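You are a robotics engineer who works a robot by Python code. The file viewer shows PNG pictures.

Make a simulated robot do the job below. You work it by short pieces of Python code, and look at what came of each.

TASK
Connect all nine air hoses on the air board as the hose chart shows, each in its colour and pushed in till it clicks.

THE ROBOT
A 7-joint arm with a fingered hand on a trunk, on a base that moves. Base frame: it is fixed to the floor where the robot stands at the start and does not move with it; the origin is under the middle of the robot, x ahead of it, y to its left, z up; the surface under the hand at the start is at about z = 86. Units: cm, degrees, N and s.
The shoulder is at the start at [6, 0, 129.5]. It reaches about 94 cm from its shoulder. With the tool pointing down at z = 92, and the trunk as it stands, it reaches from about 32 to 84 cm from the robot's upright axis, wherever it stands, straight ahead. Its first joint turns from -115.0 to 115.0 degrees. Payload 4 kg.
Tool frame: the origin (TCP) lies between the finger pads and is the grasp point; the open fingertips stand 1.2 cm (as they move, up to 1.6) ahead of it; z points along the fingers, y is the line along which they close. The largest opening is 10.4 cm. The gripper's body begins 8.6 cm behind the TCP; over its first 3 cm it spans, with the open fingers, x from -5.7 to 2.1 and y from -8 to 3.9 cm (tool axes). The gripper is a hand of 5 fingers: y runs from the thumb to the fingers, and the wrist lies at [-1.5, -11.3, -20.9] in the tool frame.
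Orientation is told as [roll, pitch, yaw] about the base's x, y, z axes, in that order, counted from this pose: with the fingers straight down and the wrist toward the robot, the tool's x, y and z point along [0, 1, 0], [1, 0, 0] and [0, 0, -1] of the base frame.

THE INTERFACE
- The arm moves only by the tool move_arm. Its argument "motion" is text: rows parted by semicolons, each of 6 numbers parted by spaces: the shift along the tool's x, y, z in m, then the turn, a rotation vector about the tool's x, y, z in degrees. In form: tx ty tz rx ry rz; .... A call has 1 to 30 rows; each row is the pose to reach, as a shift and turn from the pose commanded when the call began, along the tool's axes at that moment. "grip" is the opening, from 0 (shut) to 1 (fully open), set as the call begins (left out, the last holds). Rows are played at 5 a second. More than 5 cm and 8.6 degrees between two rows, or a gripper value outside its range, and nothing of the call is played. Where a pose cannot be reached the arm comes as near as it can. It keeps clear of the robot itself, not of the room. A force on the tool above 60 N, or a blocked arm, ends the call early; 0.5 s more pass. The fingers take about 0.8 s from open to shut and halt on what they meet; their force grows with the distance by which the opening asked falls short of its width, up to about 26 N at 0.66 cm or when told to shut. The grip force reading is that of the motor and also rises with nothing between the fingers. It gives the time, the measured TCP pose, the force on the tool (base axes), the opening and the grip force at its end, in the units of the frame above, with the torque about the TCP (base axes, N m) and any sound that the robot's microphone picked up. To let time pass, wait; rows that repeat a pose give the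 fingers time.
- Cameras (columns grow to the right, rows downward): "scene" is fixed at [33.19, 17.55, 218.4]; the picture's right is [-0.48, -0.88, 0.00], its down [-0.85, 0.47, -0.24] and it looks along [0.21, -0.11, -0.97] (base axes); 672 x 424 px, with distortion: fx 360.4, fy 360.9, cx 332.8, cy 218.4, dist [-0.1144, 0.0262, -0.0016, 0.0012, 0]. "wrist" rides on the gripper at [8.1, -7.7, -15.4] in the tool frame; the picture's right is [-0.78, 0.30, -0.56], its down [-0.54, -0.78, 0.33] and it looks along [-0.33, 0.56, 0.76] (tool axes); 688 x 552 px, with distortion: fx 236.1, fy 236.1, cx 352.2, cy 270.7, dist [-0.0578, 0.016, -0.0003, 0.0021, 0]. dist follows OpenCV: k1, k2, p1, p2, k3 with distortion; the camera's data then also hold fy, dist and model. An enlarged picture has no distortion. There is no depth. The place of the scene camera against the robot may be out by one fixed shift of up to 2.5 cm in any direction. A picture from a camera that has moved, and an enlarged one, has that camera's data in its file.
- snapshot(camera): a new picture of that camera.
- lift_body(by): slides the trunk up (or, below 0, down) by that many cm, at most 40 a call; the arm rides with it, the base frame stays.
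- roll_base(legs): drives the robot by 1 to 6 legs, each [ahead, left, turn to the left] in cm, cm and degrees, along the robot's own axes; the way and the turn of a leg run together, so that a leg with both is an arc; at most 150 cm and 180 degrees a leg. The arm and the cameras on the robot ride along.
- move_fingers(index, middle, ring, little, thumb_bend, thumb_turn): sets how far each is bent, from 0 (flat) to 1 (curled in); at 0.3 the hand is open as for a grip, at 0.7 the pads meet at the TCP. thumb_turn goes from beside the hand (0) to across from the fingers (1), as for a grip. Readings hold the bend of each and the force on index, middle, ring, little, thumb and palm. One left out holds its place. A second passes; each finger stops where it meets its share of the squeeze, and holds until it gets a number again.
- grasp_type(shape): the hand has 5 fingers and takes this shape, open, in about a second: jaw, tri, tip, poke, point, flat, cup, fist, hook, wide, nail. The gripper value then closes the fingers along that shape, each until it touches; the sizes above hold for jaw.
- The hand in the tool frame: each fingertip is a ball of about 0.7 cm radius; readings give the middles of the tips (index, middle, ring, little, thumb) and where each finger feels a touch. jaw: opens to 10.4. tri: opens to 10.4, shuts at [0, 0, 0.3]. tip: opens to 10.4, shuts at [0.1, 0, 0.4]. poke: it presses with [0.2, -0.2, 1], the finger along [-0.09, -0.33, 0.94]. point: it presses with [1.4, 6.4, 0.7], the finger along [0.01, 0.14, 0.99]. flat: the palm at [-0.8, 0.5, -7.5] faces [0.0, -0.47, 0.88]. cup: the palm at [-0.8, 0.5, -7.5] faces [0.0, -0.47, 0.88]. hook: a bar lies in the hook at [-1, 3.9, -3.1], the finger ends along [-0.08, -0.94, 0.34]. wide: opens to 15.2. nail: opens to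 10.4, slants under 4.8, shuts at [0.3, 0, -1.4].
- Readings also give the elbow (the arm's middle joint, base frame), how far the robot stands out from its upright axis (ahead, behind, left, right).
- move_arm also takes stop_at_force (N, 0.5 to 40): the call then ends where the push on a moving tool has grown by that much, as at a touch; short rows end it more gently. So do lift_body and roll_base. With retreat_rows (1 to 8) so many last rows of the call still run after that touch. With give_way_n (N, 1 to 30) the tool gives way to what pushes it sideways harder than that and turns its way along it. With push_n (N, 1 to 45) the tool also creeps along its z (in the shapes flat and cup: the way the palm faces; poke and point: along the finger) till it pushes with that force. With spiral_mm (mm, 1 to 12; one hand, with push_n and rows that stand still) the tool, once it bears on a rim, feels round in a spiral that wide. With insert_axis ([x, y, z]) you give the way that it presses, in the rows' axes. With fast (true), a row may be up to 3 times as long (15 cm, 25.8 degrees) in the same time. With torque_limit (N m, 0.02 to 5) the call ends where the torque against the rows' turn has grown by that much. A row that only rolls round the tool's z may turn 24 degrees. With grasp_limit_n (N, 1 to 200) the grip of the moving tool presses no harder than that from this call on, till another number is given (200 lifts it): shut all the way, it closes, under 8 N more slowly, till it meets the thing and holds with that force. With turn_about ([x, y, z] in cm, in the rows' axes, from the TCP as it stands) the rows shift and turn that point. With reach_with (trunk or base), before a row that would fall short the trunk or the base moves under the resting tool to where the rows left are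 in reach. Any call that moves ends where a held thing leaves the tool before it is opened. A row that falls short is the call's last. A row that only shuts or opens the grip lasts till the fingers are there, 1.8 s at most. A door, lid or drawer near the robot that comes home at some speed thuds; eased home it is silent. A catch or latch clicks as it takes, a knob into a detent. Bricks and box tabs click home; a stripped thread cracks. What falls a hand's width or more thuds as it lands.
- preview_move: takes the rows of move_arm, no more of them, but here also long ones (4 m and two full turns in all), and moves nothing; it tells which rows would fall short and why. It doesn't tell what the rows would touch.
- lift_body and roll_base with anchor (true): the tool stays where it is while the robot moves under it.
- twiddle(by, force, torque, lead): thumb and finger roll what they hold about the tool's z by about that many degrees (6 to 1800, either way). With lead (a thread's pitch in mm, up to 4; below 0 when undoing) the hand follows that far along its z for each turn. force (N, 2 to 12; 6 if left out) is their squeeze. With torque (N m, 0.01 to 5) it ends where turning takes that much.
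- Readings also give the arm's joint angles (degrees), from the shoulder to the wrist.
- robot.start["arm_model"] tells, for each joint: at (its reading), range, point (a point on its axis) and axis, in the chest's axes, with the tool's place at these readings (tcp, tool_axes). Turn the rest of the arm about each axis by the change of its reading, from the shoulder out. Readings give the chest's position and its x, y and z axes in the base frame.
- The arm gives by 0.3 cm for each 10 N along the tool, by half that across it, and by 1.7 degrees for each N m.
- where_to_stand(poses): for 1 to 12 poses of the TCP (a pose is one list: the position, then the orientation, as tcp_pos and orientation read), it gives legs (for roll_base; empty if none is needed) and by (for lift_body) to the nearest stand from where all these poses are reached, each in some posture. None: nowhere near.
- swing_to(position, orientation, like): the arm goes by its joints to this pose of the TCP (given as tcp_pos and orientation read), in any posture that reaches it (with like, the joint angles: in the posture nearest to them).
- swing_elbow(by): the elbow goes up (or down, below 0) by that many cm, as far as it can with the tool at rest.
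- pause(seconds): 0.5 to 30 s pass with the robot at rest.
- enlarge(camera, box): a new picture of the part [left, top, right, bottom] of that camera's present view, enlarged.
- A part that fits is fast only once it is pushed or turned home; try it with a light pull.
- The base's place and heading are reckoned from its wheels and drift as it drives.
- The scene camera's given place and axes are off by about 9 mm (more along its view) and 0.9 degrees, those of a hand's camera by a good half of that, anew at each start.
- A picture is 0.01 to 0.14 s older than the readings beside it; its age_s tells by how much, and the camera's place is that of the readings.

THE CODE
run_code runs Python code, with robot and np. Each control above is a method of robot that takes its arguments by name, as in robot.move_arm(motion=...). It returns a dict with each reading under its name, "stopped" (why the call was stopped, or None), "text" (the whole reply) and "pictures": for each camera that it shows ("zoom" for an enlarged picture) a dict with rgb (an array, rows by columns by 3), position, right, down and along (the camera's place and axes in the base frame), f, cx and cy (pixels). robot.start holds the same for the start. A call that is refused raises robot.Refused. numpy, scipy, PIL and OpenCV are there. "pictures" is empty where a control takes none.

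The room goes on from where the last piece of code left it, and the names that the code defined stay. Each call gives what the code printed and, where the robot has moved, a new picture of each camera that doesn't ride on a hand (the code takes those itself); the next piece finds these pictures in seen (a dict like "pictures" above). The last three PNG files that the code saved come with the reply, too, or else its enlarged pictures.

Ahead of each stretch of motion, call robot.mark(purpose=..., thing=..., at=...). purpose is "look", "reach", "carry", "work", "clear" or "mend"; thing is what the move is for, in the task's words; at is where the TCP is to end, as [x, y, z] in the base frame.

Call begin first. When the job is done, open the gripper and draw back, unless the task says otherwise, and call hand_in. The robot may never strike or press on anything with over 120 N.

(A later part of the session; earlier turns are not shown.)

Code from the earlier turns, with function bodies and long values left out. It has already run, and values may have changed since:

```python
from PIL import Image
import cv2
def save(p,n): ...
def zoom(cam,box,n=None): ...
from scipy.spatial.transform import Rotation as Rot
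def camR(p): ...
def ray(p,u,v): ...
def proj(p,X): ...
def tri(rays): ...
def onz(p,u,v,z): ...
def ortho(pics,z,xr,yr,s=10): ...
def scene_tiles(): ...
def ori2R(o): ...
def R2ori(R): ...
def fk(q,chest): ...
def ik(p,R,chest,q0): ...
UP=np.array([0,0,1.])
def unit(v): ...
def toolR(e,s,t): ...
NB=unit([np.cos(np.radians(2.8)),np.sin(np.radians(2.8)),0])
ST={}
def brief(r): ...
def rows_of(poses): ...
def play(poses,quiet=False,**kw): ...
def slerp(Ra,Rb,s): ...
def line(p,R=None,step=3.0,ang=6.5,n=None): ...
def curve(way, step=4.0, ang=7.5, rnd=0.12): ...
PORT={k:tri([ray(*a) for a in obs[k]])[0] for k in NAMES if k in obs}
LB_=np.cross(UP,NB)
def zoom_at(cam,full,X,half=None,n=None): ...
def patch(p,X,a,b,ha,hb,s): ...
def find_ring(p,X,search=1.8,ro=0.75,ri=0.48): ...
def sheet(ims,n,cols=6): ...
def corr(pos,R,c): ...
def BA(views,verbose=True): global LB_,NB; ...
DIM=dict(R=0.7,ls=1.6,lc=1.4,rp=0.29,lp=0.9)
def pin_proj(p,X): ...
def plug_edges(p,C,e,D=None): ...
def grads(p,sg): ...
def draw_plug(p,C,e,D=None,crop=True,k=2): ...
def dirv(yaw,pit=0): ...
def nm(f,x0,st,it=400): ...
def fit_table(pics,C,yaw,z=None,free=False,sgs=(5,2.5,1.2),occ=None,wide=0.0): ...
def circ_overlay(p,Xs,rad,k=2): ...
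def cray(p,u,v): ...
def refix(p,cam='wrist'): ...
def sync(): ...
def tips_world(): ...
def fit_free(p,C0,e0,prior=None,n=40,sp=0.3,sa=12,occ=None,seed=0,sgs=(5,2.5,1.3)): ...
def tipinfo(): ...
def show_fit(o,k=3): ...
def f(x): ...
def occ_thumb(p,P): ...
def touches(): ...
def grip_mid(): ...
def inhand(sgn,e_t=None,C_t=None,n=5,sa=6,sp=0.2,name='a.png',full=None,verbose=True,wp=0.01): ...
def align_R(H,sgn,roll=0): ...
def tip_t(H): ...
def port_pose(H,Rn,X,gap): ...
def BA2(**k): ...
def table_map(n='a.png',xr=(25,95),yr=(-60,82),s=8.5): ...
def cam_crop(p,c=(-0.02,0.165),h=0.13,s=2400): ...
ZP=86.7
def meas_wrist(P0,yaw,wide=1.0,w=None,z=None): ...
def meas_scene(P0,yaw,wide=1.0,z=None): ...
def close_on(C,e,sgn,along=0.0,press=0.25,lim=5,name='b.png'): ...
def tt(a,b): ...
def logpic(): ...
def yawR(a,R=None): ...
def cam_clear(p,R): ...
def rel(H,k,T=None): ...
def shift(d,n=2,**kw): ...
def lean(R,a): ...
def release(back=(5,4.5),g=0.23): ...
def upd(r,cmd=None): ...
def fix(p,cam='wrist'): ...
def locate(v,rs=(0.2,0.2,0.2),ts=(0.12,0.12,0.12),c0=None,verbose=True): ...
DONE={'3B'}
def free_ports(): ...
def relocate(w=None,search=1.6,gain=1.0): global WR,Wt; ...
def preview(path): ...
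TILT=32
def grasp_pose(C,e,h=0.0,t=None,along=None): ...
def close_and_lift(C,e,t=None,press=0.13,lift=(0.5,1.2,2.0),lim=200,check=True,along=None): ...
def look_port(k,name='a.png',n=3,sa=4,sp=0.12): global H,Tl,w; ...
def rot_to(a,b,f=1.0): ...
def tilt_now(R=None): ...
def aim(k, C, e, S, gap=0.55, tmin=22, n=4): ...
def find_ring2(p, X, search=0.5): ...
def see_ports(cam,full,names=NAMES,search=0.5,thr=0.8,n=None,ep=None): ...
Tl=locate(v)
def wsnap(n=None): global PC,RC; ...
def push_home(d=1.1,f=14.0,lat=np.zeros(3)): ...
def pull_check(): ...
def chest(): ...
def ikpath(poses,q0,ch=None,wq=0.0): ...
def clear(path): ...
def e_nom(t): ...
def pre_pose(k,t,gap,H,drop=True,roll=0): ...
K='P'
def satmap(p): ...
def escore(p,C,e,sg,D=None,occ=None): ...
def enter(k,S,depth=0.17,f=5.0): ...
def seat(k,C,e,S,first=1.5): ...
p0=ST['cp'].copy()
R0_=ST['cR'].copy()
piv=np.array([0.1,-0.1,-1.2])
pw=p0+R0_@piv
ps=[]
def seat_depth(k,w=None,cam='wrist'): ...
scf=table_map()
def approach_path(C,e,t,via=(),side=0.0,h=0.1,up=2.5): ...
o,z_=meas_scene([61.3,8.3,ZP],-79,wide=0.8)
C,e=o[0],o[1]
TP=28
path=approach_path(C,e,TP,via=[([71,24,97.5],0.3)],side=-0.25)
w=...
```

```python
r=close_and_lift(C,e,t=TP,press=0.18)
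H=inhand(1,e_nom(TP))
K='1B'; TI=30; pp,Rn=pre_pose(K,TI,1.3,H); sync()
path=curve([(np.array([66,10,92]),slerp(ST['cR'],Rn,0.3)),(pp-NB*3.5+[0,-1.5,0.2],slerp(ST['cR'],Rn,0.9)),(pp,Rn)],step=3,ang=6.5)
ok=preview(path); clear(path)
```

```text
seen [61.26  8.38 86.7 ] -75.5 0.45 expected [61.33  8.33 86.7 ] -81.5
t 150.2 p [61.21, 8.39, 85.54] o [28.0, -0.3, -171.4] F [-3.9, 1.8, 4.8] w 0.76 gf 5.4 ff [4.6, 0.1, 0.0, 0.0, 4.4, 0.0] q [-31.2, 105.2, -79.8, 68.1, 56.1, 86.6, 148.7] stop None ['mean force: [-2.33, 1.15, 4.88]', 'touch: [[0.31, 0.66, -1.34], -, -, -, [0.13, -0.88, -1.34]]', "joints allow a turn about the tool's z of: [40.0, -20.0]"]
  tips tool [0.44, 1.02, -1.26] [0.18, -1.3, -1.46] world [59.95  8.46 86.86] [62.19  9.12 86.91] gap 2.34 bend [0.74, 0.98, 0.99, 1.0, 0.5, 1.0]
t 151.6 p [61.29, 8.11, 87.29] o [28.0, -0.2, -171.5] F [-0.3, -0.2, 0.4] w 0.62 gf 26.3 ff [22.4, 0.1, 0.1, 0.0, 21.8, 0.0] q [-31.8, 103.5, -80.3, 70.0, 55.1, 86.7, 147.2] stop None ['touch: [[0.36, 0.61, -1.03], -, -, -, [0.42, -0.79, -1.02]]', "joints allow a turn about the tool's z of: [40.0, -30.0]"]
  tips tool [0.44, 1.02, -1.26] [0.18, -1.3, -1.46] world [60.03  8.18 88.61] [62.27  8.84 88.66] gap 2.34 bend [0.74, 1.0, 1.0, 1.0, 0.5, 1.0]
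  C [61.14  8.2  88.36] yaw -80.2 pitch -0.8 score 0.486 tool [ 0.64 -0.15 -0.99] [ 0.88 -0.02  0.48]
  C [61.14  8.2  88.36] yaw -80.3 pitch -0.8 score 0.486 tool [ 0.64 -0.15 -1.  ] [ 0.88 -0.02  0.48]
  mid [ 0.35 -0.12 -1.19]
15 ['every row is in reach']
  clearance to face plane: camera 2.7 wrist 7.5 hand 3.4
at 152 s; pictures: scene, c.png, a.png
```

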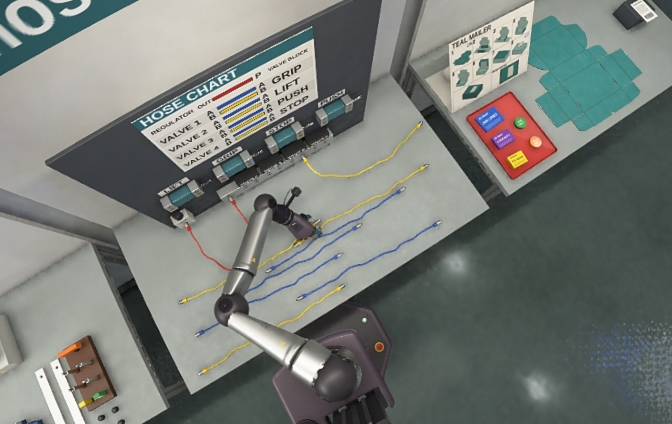

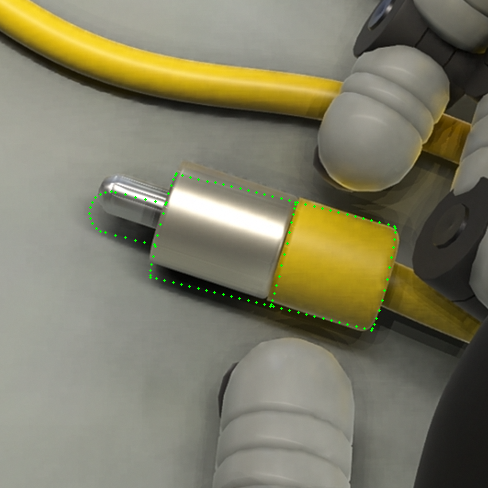

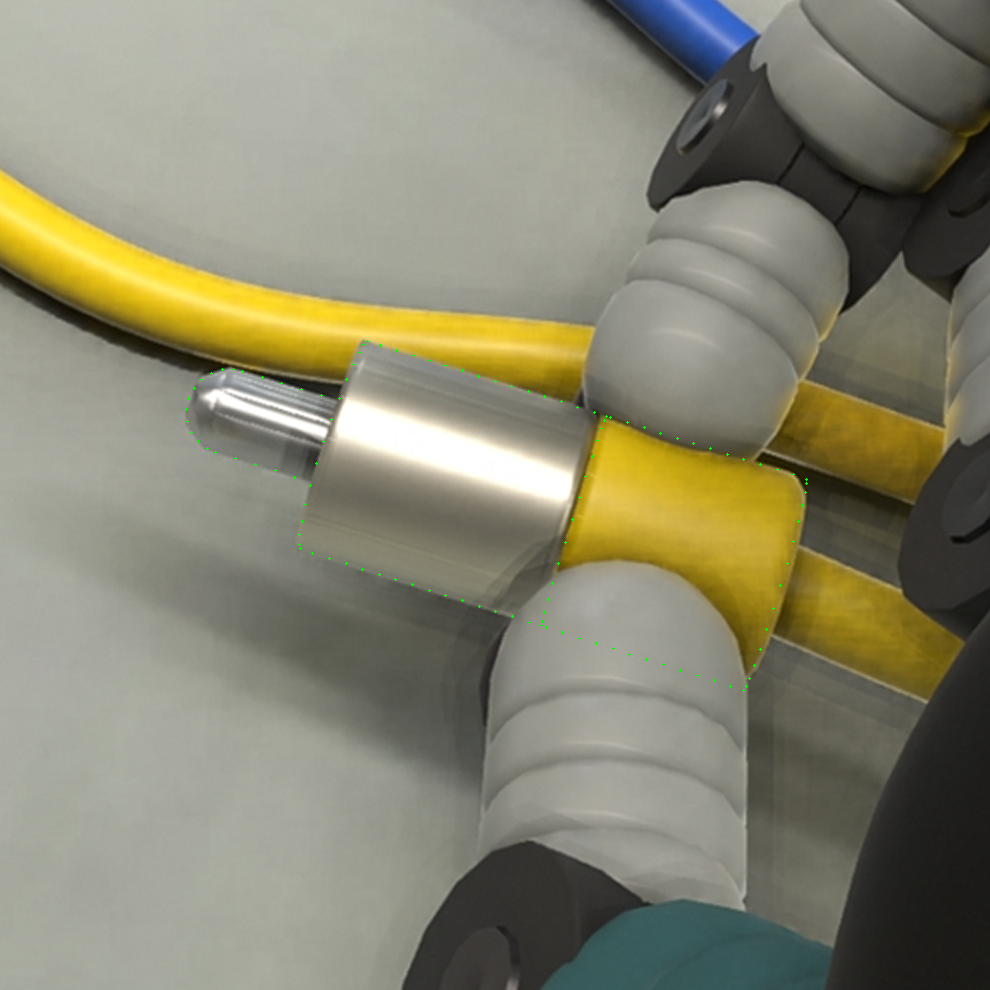

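```python
def inhand(sgn,e_t=None,C_t=None,n=5,sa=6,sp=0.2,name='a.png',full=None,verbose=True,wp=0.01,hole=None):
    w=full or wsnap(); m=ST['p']+ST['R']@grip_mid(); z=fix(zoom_at('wrist',fix(w),m))
    e0=ST['R']@(e_nom(TILT) if e_t is None else e_t)
    C0=(m+e0*0.45) if C_t is None else ST['p']+ST['R']@C_t
    los=unit(m-z['position']); L=DIM['ls']+DIM['lp']-DIM['rp']
    def prior(C,e):
        k=unit(los-e*(los@e)); c=wp*(((C-m)@k)/0.1)**2
        if hole is not None:
            d=C+e*L-hole; d=d-e*((d@NB)/(e@NB)); c=0.3*c+0.01*(d@d)/0.06**2
        return c
    occ=occ_thumb if hole is None else (lambda p,P: occ_thumb(p,P)*np.clip(-((P-hole)@NB)/0.05,0,1))
    o=fit_free(z,C0,e0,prior=prior,n=n,sp=sp,sa=sa,occ=occ)
    if verbose: show_fit(o,1)
    C,e,s=o[0]
    if name: Image.fromarray(draw_plug(z,C,e)).save(name)
    return dict(C=ST['R'].T@(C-ST['p']),e=ST['R'].T@e,s=s,z=z,w=w,Cw=C,ew=e)
def look_port(k,name='a.png',n=4,sa=4,sp=0.15,inhole=False):
    global H,w,Tl
    w=wsnap(); near=sorted(free_ports(),key=lambda j:np.linalg.norm(PORT[j]-PORT[k]))[:5]
    v=see_ports('wrist',w,names=near); Tl=locate(v)
    H=inhand(1,H['e'],H['C'],full=w,name=name,n=n,sa=sa,sp=sp,verbose=False,hole=Tl[0].T@(PORT[k]-Tl[1]) if inhole else None); print('  inhand',H['C'],H['e'],round(H['s'],3)); return rel(H,k,Tl)
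robot.mark(purpose='carry',thing='yellow hose to valve 1 B',at=(pp+NB*2.1).tolist())
r=play(path); tipinfo()
C_,e_,S_=look_port(K,sa=8,n=5); save(w,'b.png')
```

```text
t 155.0 p [80.81, 19.55, 93.01] o [30.0, 0.1, -87.3] F [-0.2, 0.1, 1.0] w 0.62 gf 25.4 ff [22.3, 0.1, 0.0, 0.1, 21.9, 0.1] q [-44.9, 92.4, -74.6, 79.7, 64.2, 32.3, 78.9] stop None ['touch: [[0.41, 0.51, -1.02], -, -, -, [0.42, -0.81, -1.0]]', "joints allow a turn about the tool's z of: [120.0, -20.0]"]
  tips tool [0.44, 1.02, -1.26] [0.18, -1.3, -1.46] world [80.39 18.53 94.32] [79.95 20.83 94.37] gap 2.34 bend [0.74, 1.0, 1.0, 1.0, 0.5, 1.0]
  locate ['1B', '1A', '2A', '2B', '3A'] [ 0.07 -0.02 -0.11  0.04 -0.09  0.15] res 0.34
  inhand [ 0.65 -0.19 -1.01] [ 0.88 -0.01  0.47] 0.451
  S rel port (in,left,up) [-1.14 -0.23  0.25] C [-3.45 -0.23  0.17] yaw -0.1 pitch 2.0
at 155 s; pictures: scene, a.png, b.png
```

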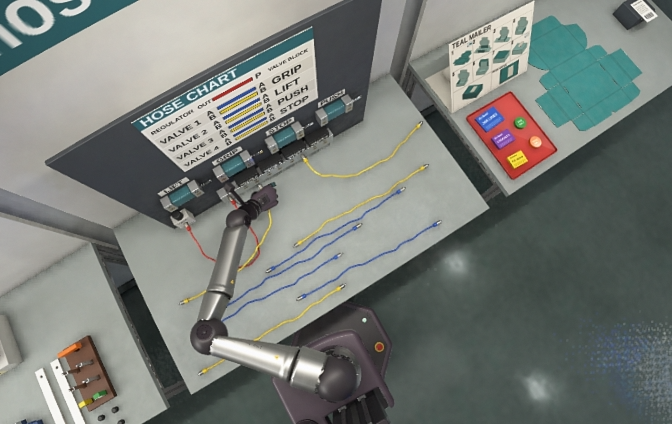

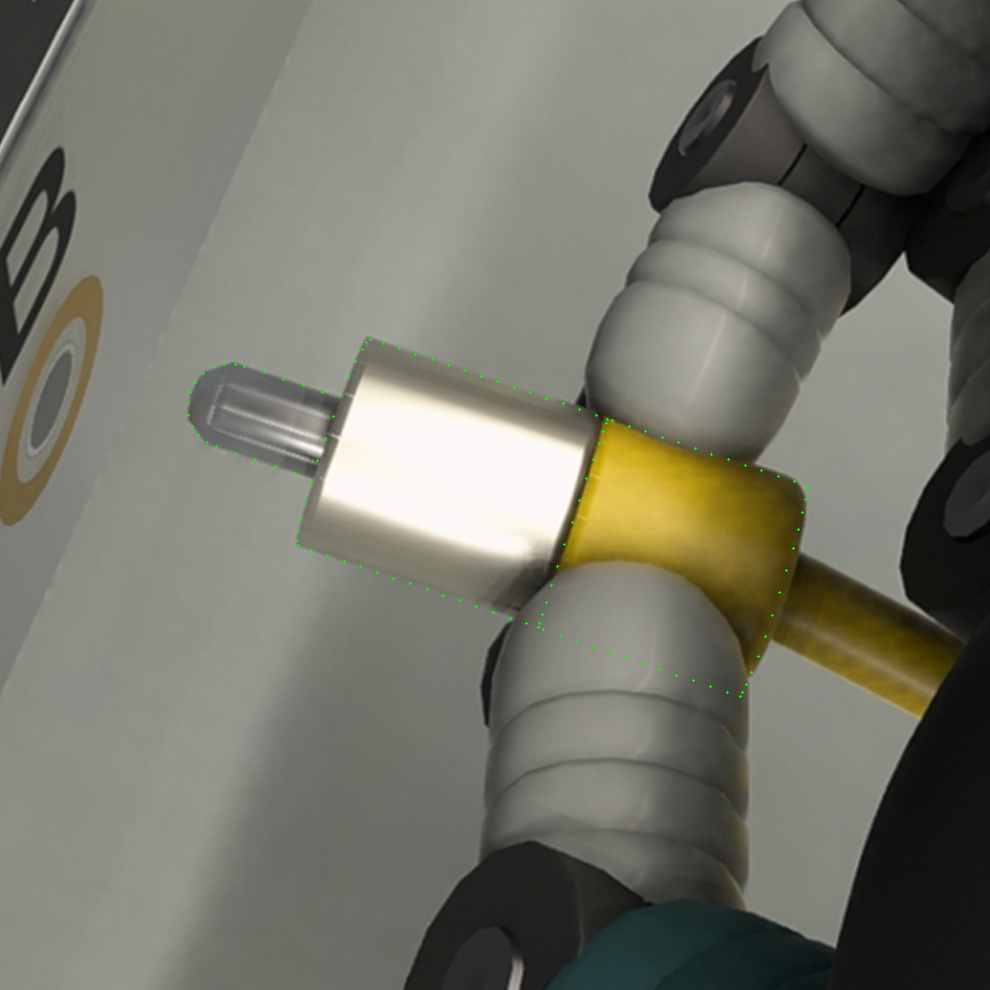

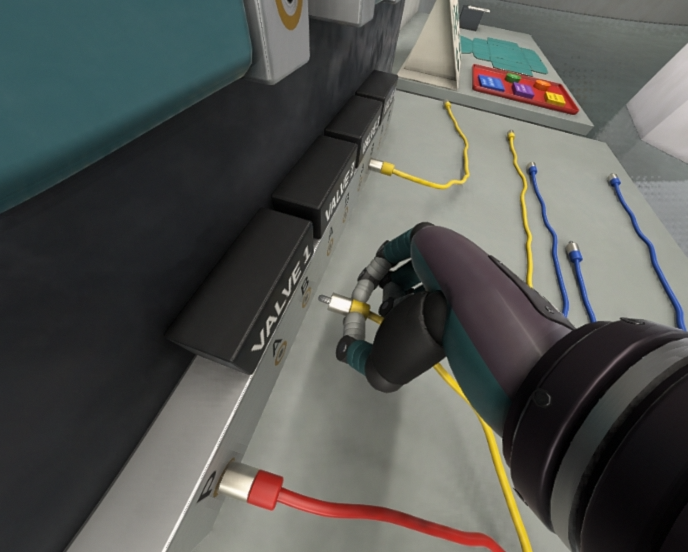

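```python
def seat(k,C,e,S,first=1.5):
    off=C-S; lat=-(off-NB*(off@NB)); big=np.linalg.norm(lat)>0.17; print('  levelling shift',lat,big)
    p0=ST['cp'].copy(); R=ST['cR']; first=first+(0.1-(S-PORT[k])@NB)
    if big:
        nl=int(np.ceil(np.linalg.norm(lat)/0.13))+1; lat=lat*(1+0.08/np.linalg.norm(lat)); back=(2.315+off@NB)+0.08
        r=play([(p0+(lat-NB*back)*i/nl,R) for i in range(1,nl+1)],grip=0.0,grasp_limit_n=8); p0=ST['cp'].copy(); lat=lat*0; first+=0.08
    n=int(np.ceil(first/0.17))
    ps=([(p0,R)] if big else [])+[(p0+lat*min(1,i/2)+NB*first*i/n,R) for i in range(1,n+1)]
    r=play(ps,grip=0.0,grasp_limit_n=200,stop_at_force=19.0); snap='snap' in r['text']
    F=-np.array(r['contact_force'])@NB
    if not snap and F<17 and not r['stopped']:
        r=push_home(0.3,8); snap='snap' in r['text']
    w=wsnap(); zoom_at('wrist',fix(w),PORT[k]-NB*1.5,n='b.png'); clear([(ST['p'],ST['R'])])
    if snap:
        r=pull_check(); w=wsnap(); zoom_at('wrist',fix(w),PORT[k]-NB*1.5,n='c.png')
    return snap
def pull_check():
    F=-np.array(ST['r']['contact_force'])@NB; d=0.2+0.042*max(F,0)
    p0=ST['cp'].copy(); R=ST['cR']
    return play([(p0-NB*d*a,R) for a in (0.4,0.75,1,1)])
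def tip_in(k,S,r):
    d=S-PORT[k]; F=np.array(r['contact_force']); Fl=np.linalg.norm(F-NB*(F@NB))
    ok=d@NB>-0.06 and np.linalg.norm(d-NB*(d@NB))<0.13 and H['s']>0.3 and Fl<3.5; print('  tip in:',ok); return ok
robot.mark(purpose='work',thing='yellow hose plug into valve 1 B',at=(ST['p']+NB*2.1).tolist())
r=enter(K,S_)
C_,e_,S_=look_port(K,inhole=True)
if tip_in(K,S_,r): ok=seat(K,C_,e_,S_); print(ok)
```

```text
t 156.7 p [81.97, 19.9, 92.64] o [29.9, 0.1, -87.5] F [-3.4, -0.9, 0.1] w 0.61 gf 26.2 ff [23.8, 0.0, 0.0, 0.0, 21.9, 0.0] q [-43.7, 93.6, -75.5, 76.3, 63.0, 33.9, 81.6] stop None ['touch: [[0.44, 0.67, -0.96], -, -, -, [0.28, -0.72, -1.12]]', "joints allow a turn about the tool's z of: [110.0, -20.0]"]
  locate ['1B', '1A', '2A', '2B', '3A'] [-0.06  0.    0.1   0.09  0.    0.02] res 0.22
  inhand [ 0.64 -0.15 -1.  ] [ 0.91 -0.02  0.42] 0.374
  S rel port (in,left,up) [0.02 0.   0.01] C [-2.28 -0.02 -0.18] yaw 0.7 pitch 4.7
  tip in: True
  levelling shift [-0.    0.03  0.19] True
t 157.9 p [81.91, 20.0, 92.88] o [29.9, 0.1, -87.6] F [-2.2, -1.2, -1.6] w 0.68 gf 9.0 ff [10.2, 0.0, 0.1, 0.1, 8.2, 0.0] q [-44.0, 93.9, -76.5, 76.5, 64.2, 34.7, 80.9] stop None ['touch: [[0.38, 0.61, -1.05], -, -, -, [0.2, -0.82, -1.34]]', "joints allow a turn about the tool's z of: [110.0, -20.0]"]
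t 160.5 p [82.9, 20.04, 93.0] o [29.9, 0.2, -87.8] F [-17.3, -0.6, -0.6] w 0.62 gf 26.1 ff [25.3, 0.0, 0.0, 0.1, 24.6, 0.1] q [-42.3, 94.6, -77.4, 73.2, 62.9, 36.2, 83.1] stop None ['touch: [[0.15, 0.6, -1.02], -, -, -, [0.09, -0.68, -1.13]]', "joints allow a turn about the tool's z of: [110.0, -20.0]", 'heard: snap']
  clearance to face plane: camera 0.2 wrist 6.8 hand 1.1
t 161.4 p [82.76, 20.12, 92.94] o [29.9, 0.0, -87.4] F [-1.9, -1.3, -1.0] w 0.6 gf 26.0 ff [24.4, 0.1, 0.1, 0.1, 23.0, 0.1] q [-43.0, 94.1, -76.8, 74.5, 63.3, 35.1, 81.9] stop None ['touch: [[0.46, 0.65, -0.89], -, -, -, [0.24, -0.72, -1.05]]', "joints allow a turn about the tool's z of: [110.0, -20.0]"]
True
at 161 s; pictures: scene, a.png, b.png, c.png
```

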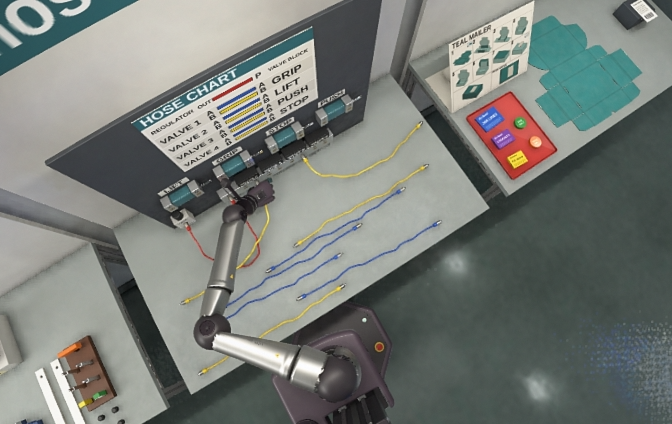

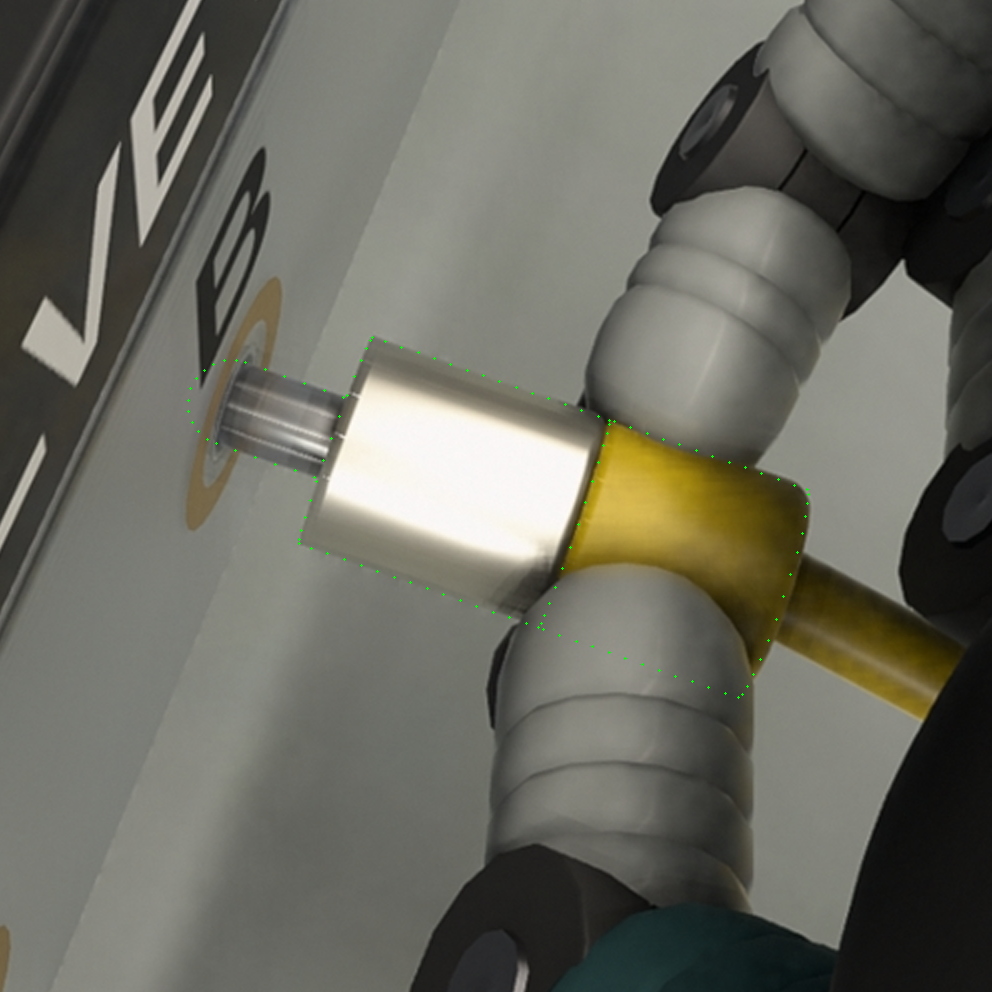

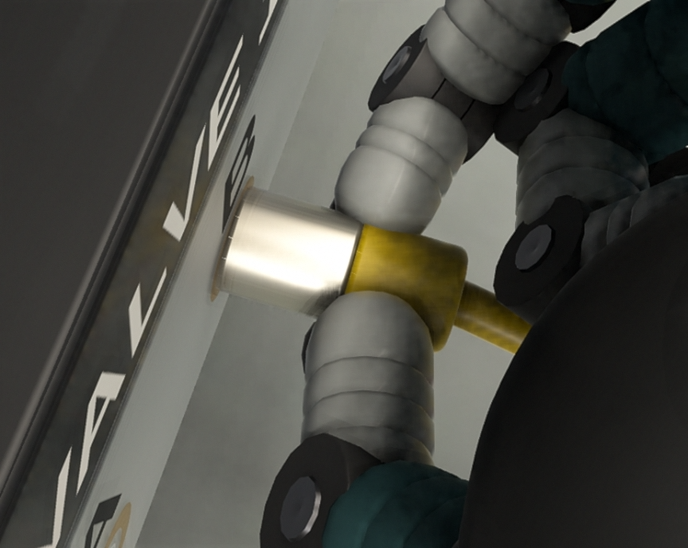

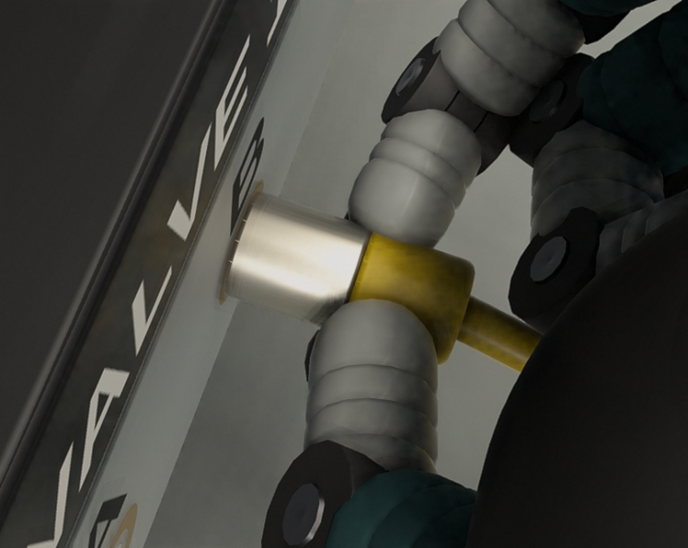

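```python
def pull_check():
    F=-np.array(ST['r']['contact_force'])@NB; d=0.053*(max(F,0)+4)
    p0=ST['cp'].copy(); R=ST['cR']
    return play([(p0-NB*d*a,R) for a in (0.4,0.75,1,1)])
r=play([(ST['cp']-NB*a,ST['cR']) for a in (0.28,0.28)])
w=wsnap(); im=seat_depth('1B',w)
DONE.add('1B')
robot.mark(purpose='clear',thing='yellow hose plug in valve 1 B',at=(ST['p']-NB*5+UP*4.5).tolist())
def release(back=(5,4.5),g=0.21):
    p0=ST['cp'].copy(); R=ST['cR']; up=-R[:,2]; up=unit(up-NB*(up@NB))
    ps=[(p0+NB*0.1,R)]*2+[(p0-NB*a*back[0]+up*b*back[1],R) for a,b in((0.03,0.1),(0.16,0.33),(0.45,0.65),(0.78,0.9),(1,1))]
    return play(ps,grip=g)
r=release()
scf=table_map()
```

```text
t 161.9 p [82.69, 20.13, 93.05] o [29.9, 0.1, -87.3] F [2.5, -1.3, -2.9] w 0.55 gf 26.2 ff [23.4, 0.0, 0.0, 0.1, 21.9, 0.0] q [-43.3, 93.9, -76.6, 75.1, 63.4, 34.9, 81.6] stop None ['touch: [[0.47, 0.61, -0.97], -, -, -, [0.27, -0.73, -1.06]]', "joints allow a turn about the tool's z of: [110.0, -20.0]"]
  1B wrist gap 0.03 side 0.12 score 0.29
t 163.8 p [77.33, 19.79, 97.67] o [29.9, 0.1, -87.3] F [-0.4, -0.4, -0.6] w 2.2 gf 0.1 ff [0.0, 0.0, 0.0, 0.2, 0.1, 0.1] q [-49.8, 87.0, -75.5, 89.4, 66.7, 31.9, 71.4] stop None ["joints allow a turn about the tool's z of: [130.0, -20.0]"]
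at 164 s; pictures: scene, a.png
```

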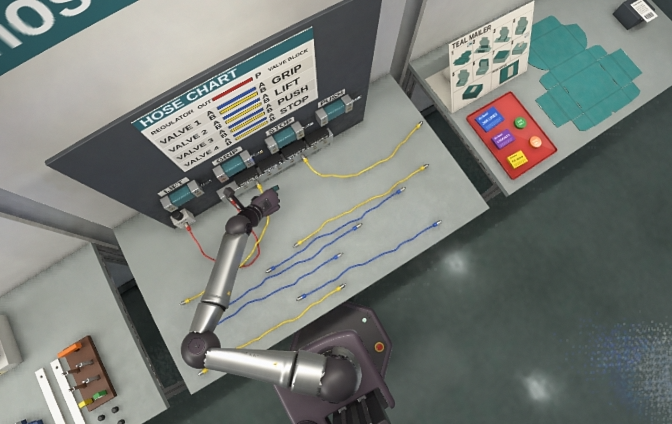

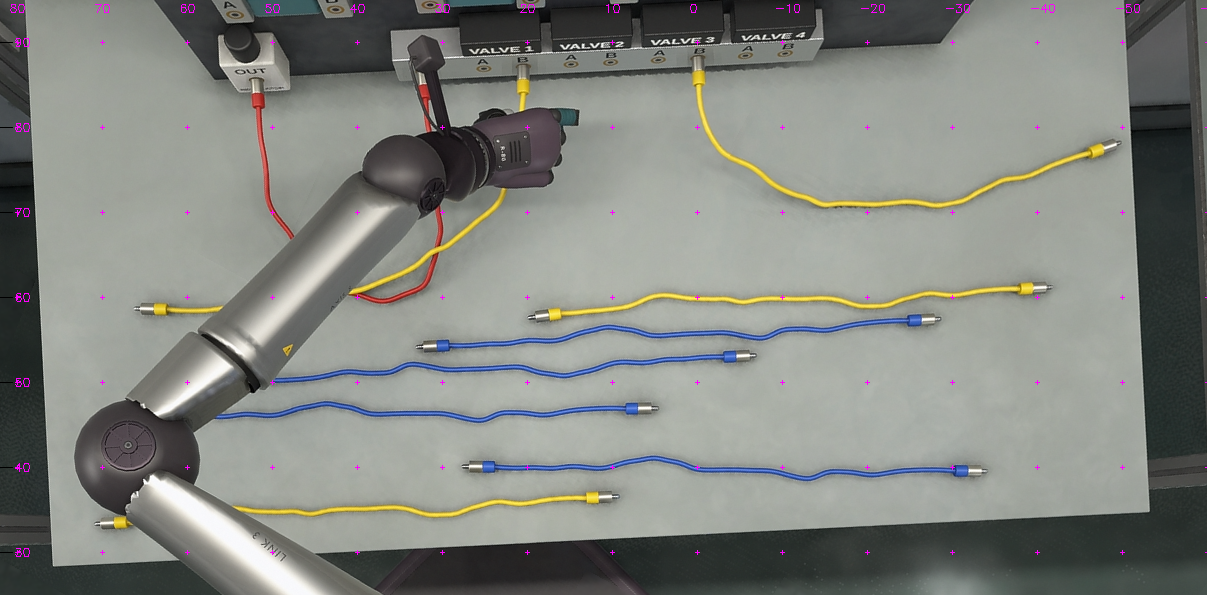

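```python
def fit_table(pics,C,yaw,z=None,free=False,sgs=(5,2.5,1.2),occ=None,wide=0.0,fixyaw=False):
    def pose(x): return np.r_[x[:2],x[3] if z is None else z],dirv(x[2],x[4] if free else 0)
    def f(x): return -sum(escore(p,*pose(x),sg*min(1,max(0.35,p['f']/np.linalg.norm(p['position']-C)/50)) if sg>1.5 else sg,occ=occ) for p in pics)/len(pics)+(0.01*((x[2]-yaw)/1.5)**2 if fixyaw else 0)
    x=np.r_[C[:2],yaw,C[2],0.]; sg=sgs[0]; X=[x]
    if wide:
        g=np.arange(-wide,wide+.01,0.15 if wide<0.7 else 0.2); cand=[x+[a,b,c,0,0] for a in g for b in g for c in((0,) if fixyaw else(-10,0,10))]; X=sorted(cand,key=f)[:4]
    out=[]
    for x in X:
        for sg in sgs: x=nm(f,x,[.1,.1,2,.12,2],300)
        out.append((f(x),x))
    s,x=min(out,key=lambda t:t[0])
    return pose(x)+(x[2],-s)
def close_and_lift(C,e,t=None,press=0.18,lift=(0,0.5,1.2,2.0),check=True,along=None):
    if check:
        w=wsnap(); z=fix(zoom_at('wrist',fix(w),C)); yaw=np.degrees(np.arctan2(e[1],e[0]))
        o=fit_table([z],C,yaw,z=C[2],wide=0.45,fixyaw=True,sgs=(2.5,1.2)); print('  seen',o[0],round(o[2],1),round(o[3],2),'expected',C,round(yaw,1))
        Image.fromarray(draw_plug(z,*o[:2],k=1)).save('c.png')
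        if o[3]>0.33 and np.linalg.norm(o[0]-C)<0.8: C=o[0]
    sync(); p,Rg=grasp_pose(C,e,-press,t,along)
    r=play([(p,ST['cR'])]*6,grip=0.0,grasp_limit_n=6); tipinfo()
    if lift: r=play([(ST['cp']+[0,0,h],ST['cR']) for h in lift],grip=0.0,grasp_limit_n=200); tipinfo()
    return r
o,z_=meas_scene([57.8,17.4,ZP],98,wide=0.8); print(o); C,e=o[0],o[1]; Image.fromarray(draw_plug(z_,*o[:2],k=4)).save('a.png')
TP=29
path=approach_path(C,e,TP,via=[([68,18,96.5],0.4)],side=0.1)
print(preview(path), clear(path))
for q,er in ikpath(path,ST['r']['joint angles'])[::2]: print(np.round(q),round(er,2))
```

```text
(array([57.92, 17.45, 86.7 ]), array([-0.15,  0.99,  0.  ]), np.float64(98.47075547658804), np.float64(0.5265301544710613))
16 ['every row is in reach']
  clearance to face plane: camera 6.7 wrist 13.5 hand 7.0
True 6.72514619439373
[-50.  85. -74.  91.  68.  29.  67.] 0.0
[-50.  82. -70. 103. 107.  25.  16.] 0.0
[-50.  91. -77. 112. 134.  45. -13.] 0.0
[-46.  96. -78. 116. 146.  64. -32.] 0.0
[-40. 101. -77. 117. 152.  80. -46.] 0.0
[-33. 105. -77. 115. 154.  95. -58.] 0.0
[-27. 110. -79. 110. 154. 107. -69.] 0.0
[-26. 115. -77. 105. 156. 110. -76.] 0.0
at 164 s; pictures: scene, a.png
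```

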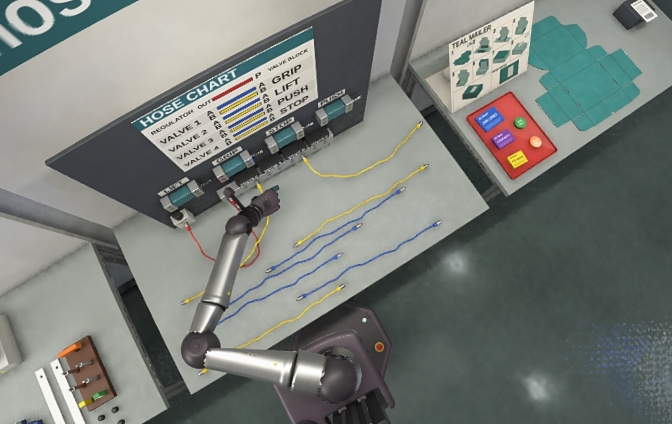

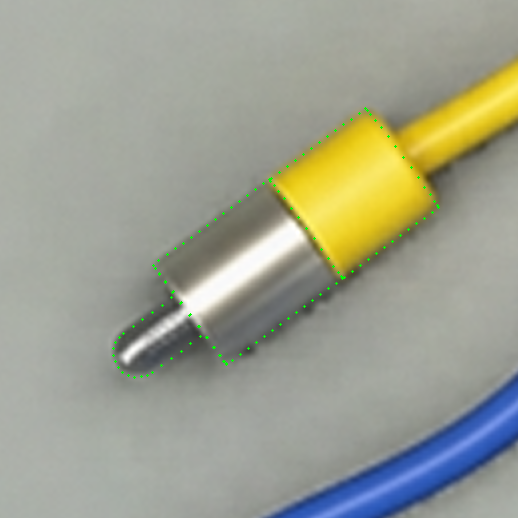

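```python
robot.mark(purpose='reach',thing='yellow hose plug',at=path[-1][0].tolist())
r=play(path,grip=0.22); tipinfo(); print(r['elbow'])
if not r['stopped'] and np.linalg.norm(ST['p']-path[-1][0])<0.6:
    r=close_and_lift(C,e,t=TP)
    H=inhand(1,e_nom(TP))
```

```text
t 167.9 p [58.37, 17.4, 85.75] o [29.0, 0.0, 8.5] F [0.7, 0.3, 2.0] w 2.28 gf 0.0 ff [0.0, 0.1, 0.0, 0.0, 0.0, 0.0] q [-17.3, 94.5, -60.1, 103.9, 135.0, 96.0, -96.2] stop None ["joints allow a turn about the tool's z of: [240.0, -100.0]"]
  tips tool [0.18, 1.91, -1.29] [0.3, -1.95, -1.45] world [60.1  17.24 86.97] [56.28 16.7  87.16] gap 3.87 bend [0.71, 0.93, 0.95, 0.96, 0.5, 1.0]
[48.91, 35.52, 119.52]
  seen [57.71 17.72 86.7 ] 98.1 0.59 expected [57.92 17.45 86.7 ] 98.5
t 169.7 p [58.16, 17.37, 85.55] o [28.9, 0.2, 8.4] F [-3.6, -2.8, 7.3] w 0.59 gf 5.7 ff [12.7, 0.1, 0.1, 0.0, 11.4, 0.0] q [-17.2, 94.7, -59.9, 103.8, 135.0, 95.7, -96.3] stop None ['mean force: [-2.5, -1.87, 7.36]', 'touch: [[0.34, 0.53, -1.05], -, -, -, [0.43, -1.08, -1.32]]', "joints allow a turn about the tool's z of: [240.0, -100.0]"]
  tips tool [0.4, 0.86, -1.33] [0.45, -1.47, -1.55] world [58.83 17.23 86.9 ] [56.54 16.83 87.13] gap 2.34 bend [0.75, 0.97, 0.99, 1.0, 0.5, 1.0]
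t 172.1 p [58.36, 17.42, 87.2] o [29.0, 0.0, 8.4] F [-0.8, -0.9, -0.2] w 0.33 gf 11.8 ff [14.8, 0.0, 0.1, 0.0, 15.0, 0.0] q [-17.7, 92.6, -61.1, 105.3, 133.4, 96.5, -95.9] stop None ['touch: [[0.54, 0.35, -1.17], -, -, -, [0.45, -0.78, -1.1]]', "joints allow a turn about the tool's z of: [240.0, -100.0]"]
  tips tool [0.6, 0.74, -1.29] [0.25, -1.35, -1.44] world [58.88 17.45 88.62] [56.87 16.77 88.58] gap 2.12 bend [0.75, 1.0, 1.0, 1.0, 0.5, 1.0]
  C [57.64 17.82 88.51] yaw 102.8 pitch 2.0 score 0.448 tool [ 0.81 -0.38 -0.97] [ 0.89 -0.08  0.45]
at 172 s; pictures: scene, c.png, a.png
```

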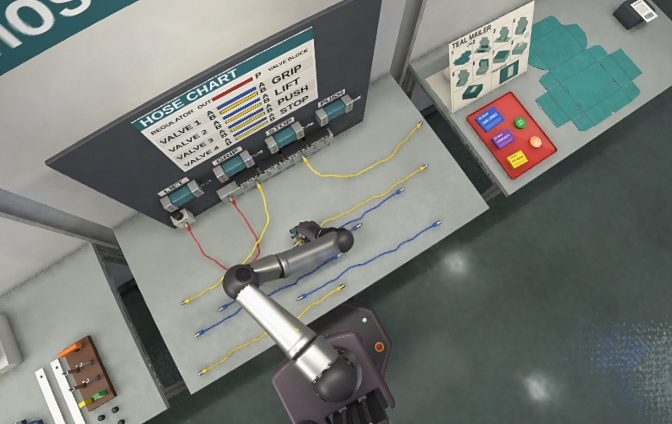

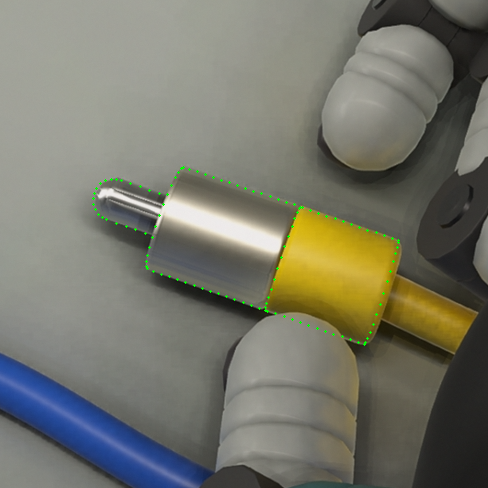

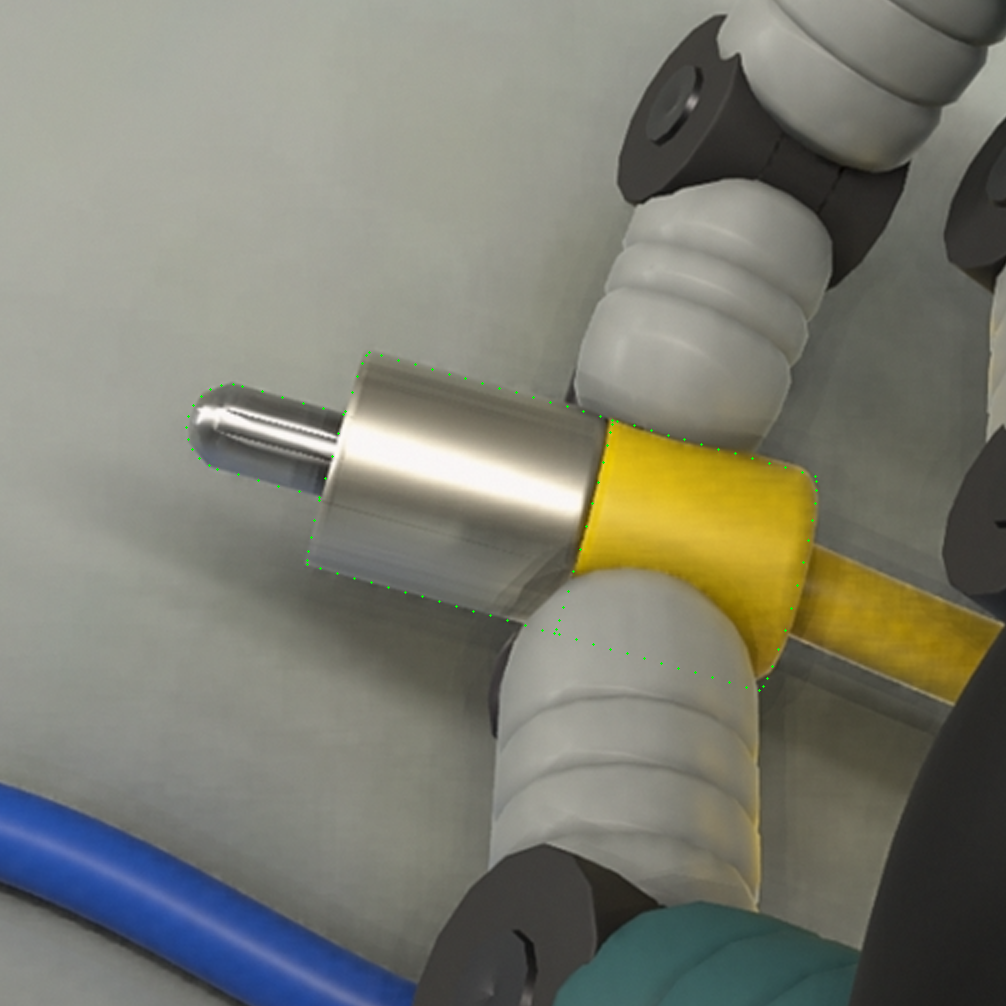

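```python
def pre_pose(k,t,gap,H,roll=0):
    R=toolR(NB,1,t); a=R@H['e']; R=Rot.from_euler('z',-np.arctan2(a@LB_,a@NB)).as_matrix()@R
    if roll: R=Rot.from_rotvec(NB*np.radians(roll)).as_matrix()@R
    S=H['C']+H['e']*(DIM['ls']+DIM['lp']-DIM['rp']); return PORT[k]-NB*gap-R@S,R
K='4B'; pp,Rn=pre_pose(K,30,1.3,H); sync()
path=curve([(np.array([65,15,93]),slerp(ST['cR'],Rn,0.35)),(np.array([74,5,97.5]),slerp(ST['cR'],Rn,0.85)),(pp-NB*3+[0,0.3,2.0],Rn),(pp,Rn)],step=3.2,ang=6.5)
if preview(path) and clear(path)>1.5:
    robot.mark(purpose='carry',thing='yellow hose to valve 4 B',at=(pp+NB*2.1).tolist())
    r=play(path); tipinfo()
    C_,e_,S_=look_port(K,sa=8,n=5); save(w,'b.png')
```

```text
21 ['every row is in reach']
  clearance to face plane: camera 2.4 wrist 8.7 hand 3.4
t 177.5 p [81.93, -9.38, 92.6] o [30.0, 0.1, -91.5] F [0.3, 0.4, 0.1] w 0.26 gf 11.9 ff [13.1, 0.0, 0.0, 0.1, 12.9, 0.0] q [17.6, 71.1, -9.6, 61.4, 117.7, -21.2, -41.7] stop None ['touch: [[0.52, 0.33, -0.99], -, -, -, [0.54, -1.04, -1.16]]', "joints allow a turn about the tool's z of: [60.0, -10.0]"]
  tips tool [0.43, 0.79, -1.17] [0.58, -1.34, -1.44] world [ 81.46 -10.16  93.83] [81.51 -8.03 94.14] gap 2.15 bend [0.75, 1.0, 1.0, 1.0, 0.5, 1.0]
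  locate ['4B', '4A'] [-0.07 -0.05  0.06 -0.12  0.45  1.17] res 0.69
  inhand [ 0.85 -0.19 -1.03] [0.92 0.1  0.37] 0.437
  S rel port (in,left,up) [-1.35 -0.05  1.33] C [-3.61  0.37  1.02] yaw -10.5 pitch 7.9
at 179 s; pictures: scene, a.png, b.png
```

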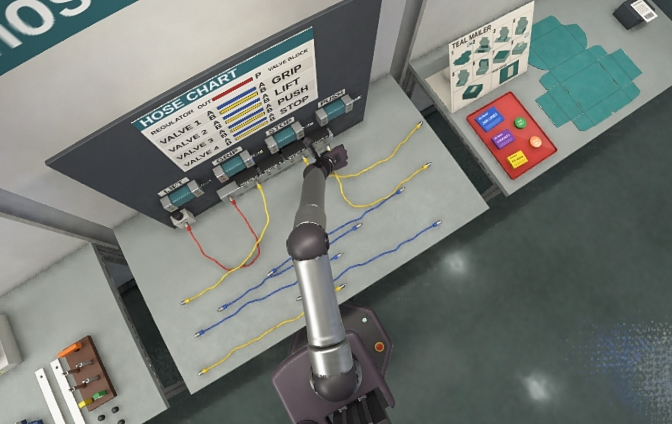

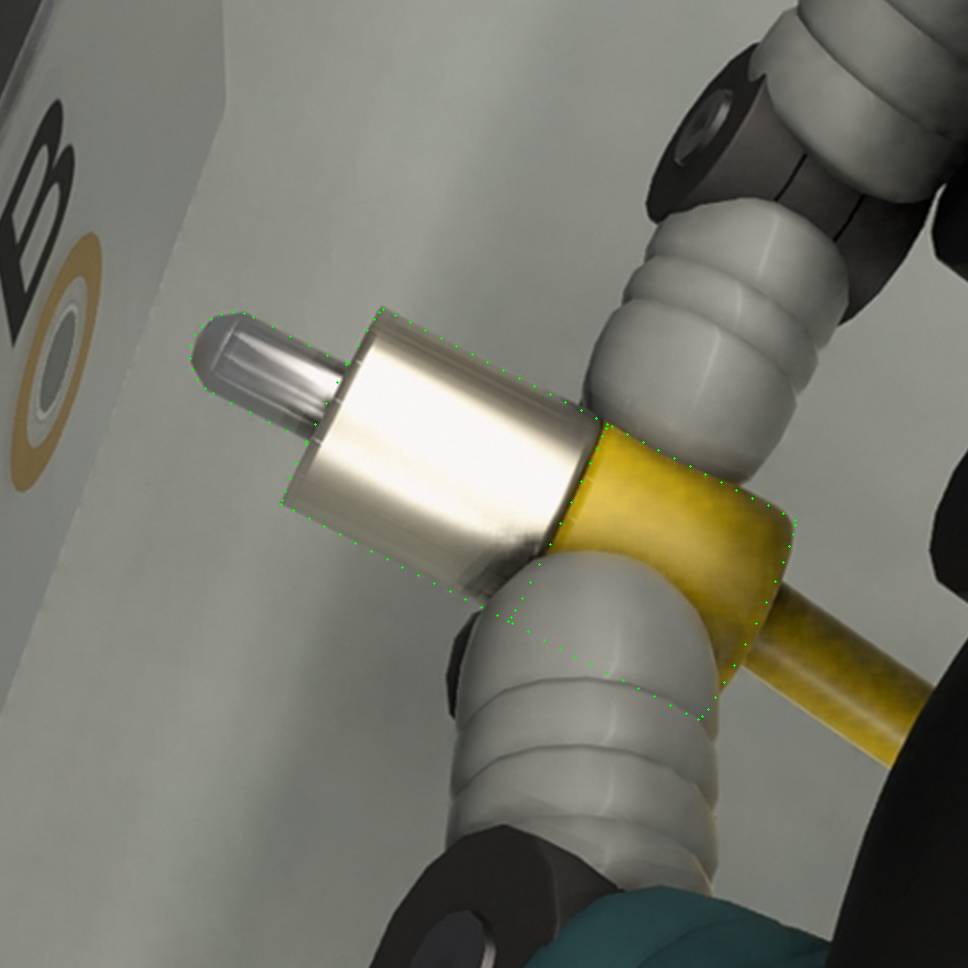

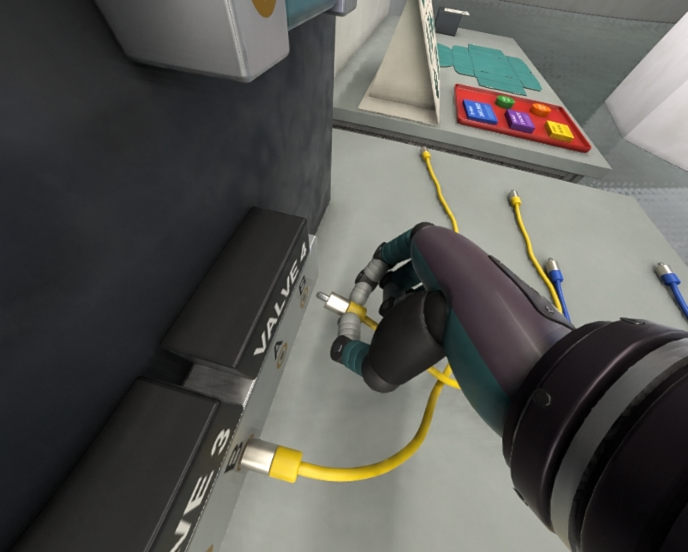

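```python
w=wsnap(); v=see_ports('wrist',w,names=['4B','4A','3A','2B','PA','PB','SB'],search=1.0,n='b.png'); Tl=locate(v); print(ST['p'],R2ori(ST['R']),w['age_s'])
z=fix(zoom_at('wrist',fix(w),PORT['4A']+[0,-2,0],half=110)); im=z['rgb'].copy()
for k in('4A','4B'): cv2.circle(im,tuple(np.round(pin_proj(z,PORT[k][None])[0]).astype(int)),3,(255,0,0),-1)
Image.fromarray(im).save('c.png')
H=inhand(1,H['e'],H['C'],full=w); C_,e_,S_=rel(H,K,Tl); rel(H,K);
```

```text
locate ['4B', '4A'] [-0.02  0.01  0.03  0.17  0.24 -0.03] res 0.07
[81.67 -9.4  92.74] [ 29.99   0.03 -91.6 ] 0.097
  C [81.95 -9.   93.96] yaw -6.0 pitch 7.4 score 0.438 tool [ 0.84 -0.41 -0.92] [0.92 0.08 0.38]
  S rel port (in,left,up) [-1.1 -0.2  0.1] C [-3.36  0.15 -0.2 ] yaw -8.8 pitch 7.4
  S rel port (in,left,up) [-1.28 -0.43  0.13] C [-3.54 -0.08 -0.17] yaw -8.9 pitch 7.4
at 180 s; pictures: b.png, c.png, a.png
```

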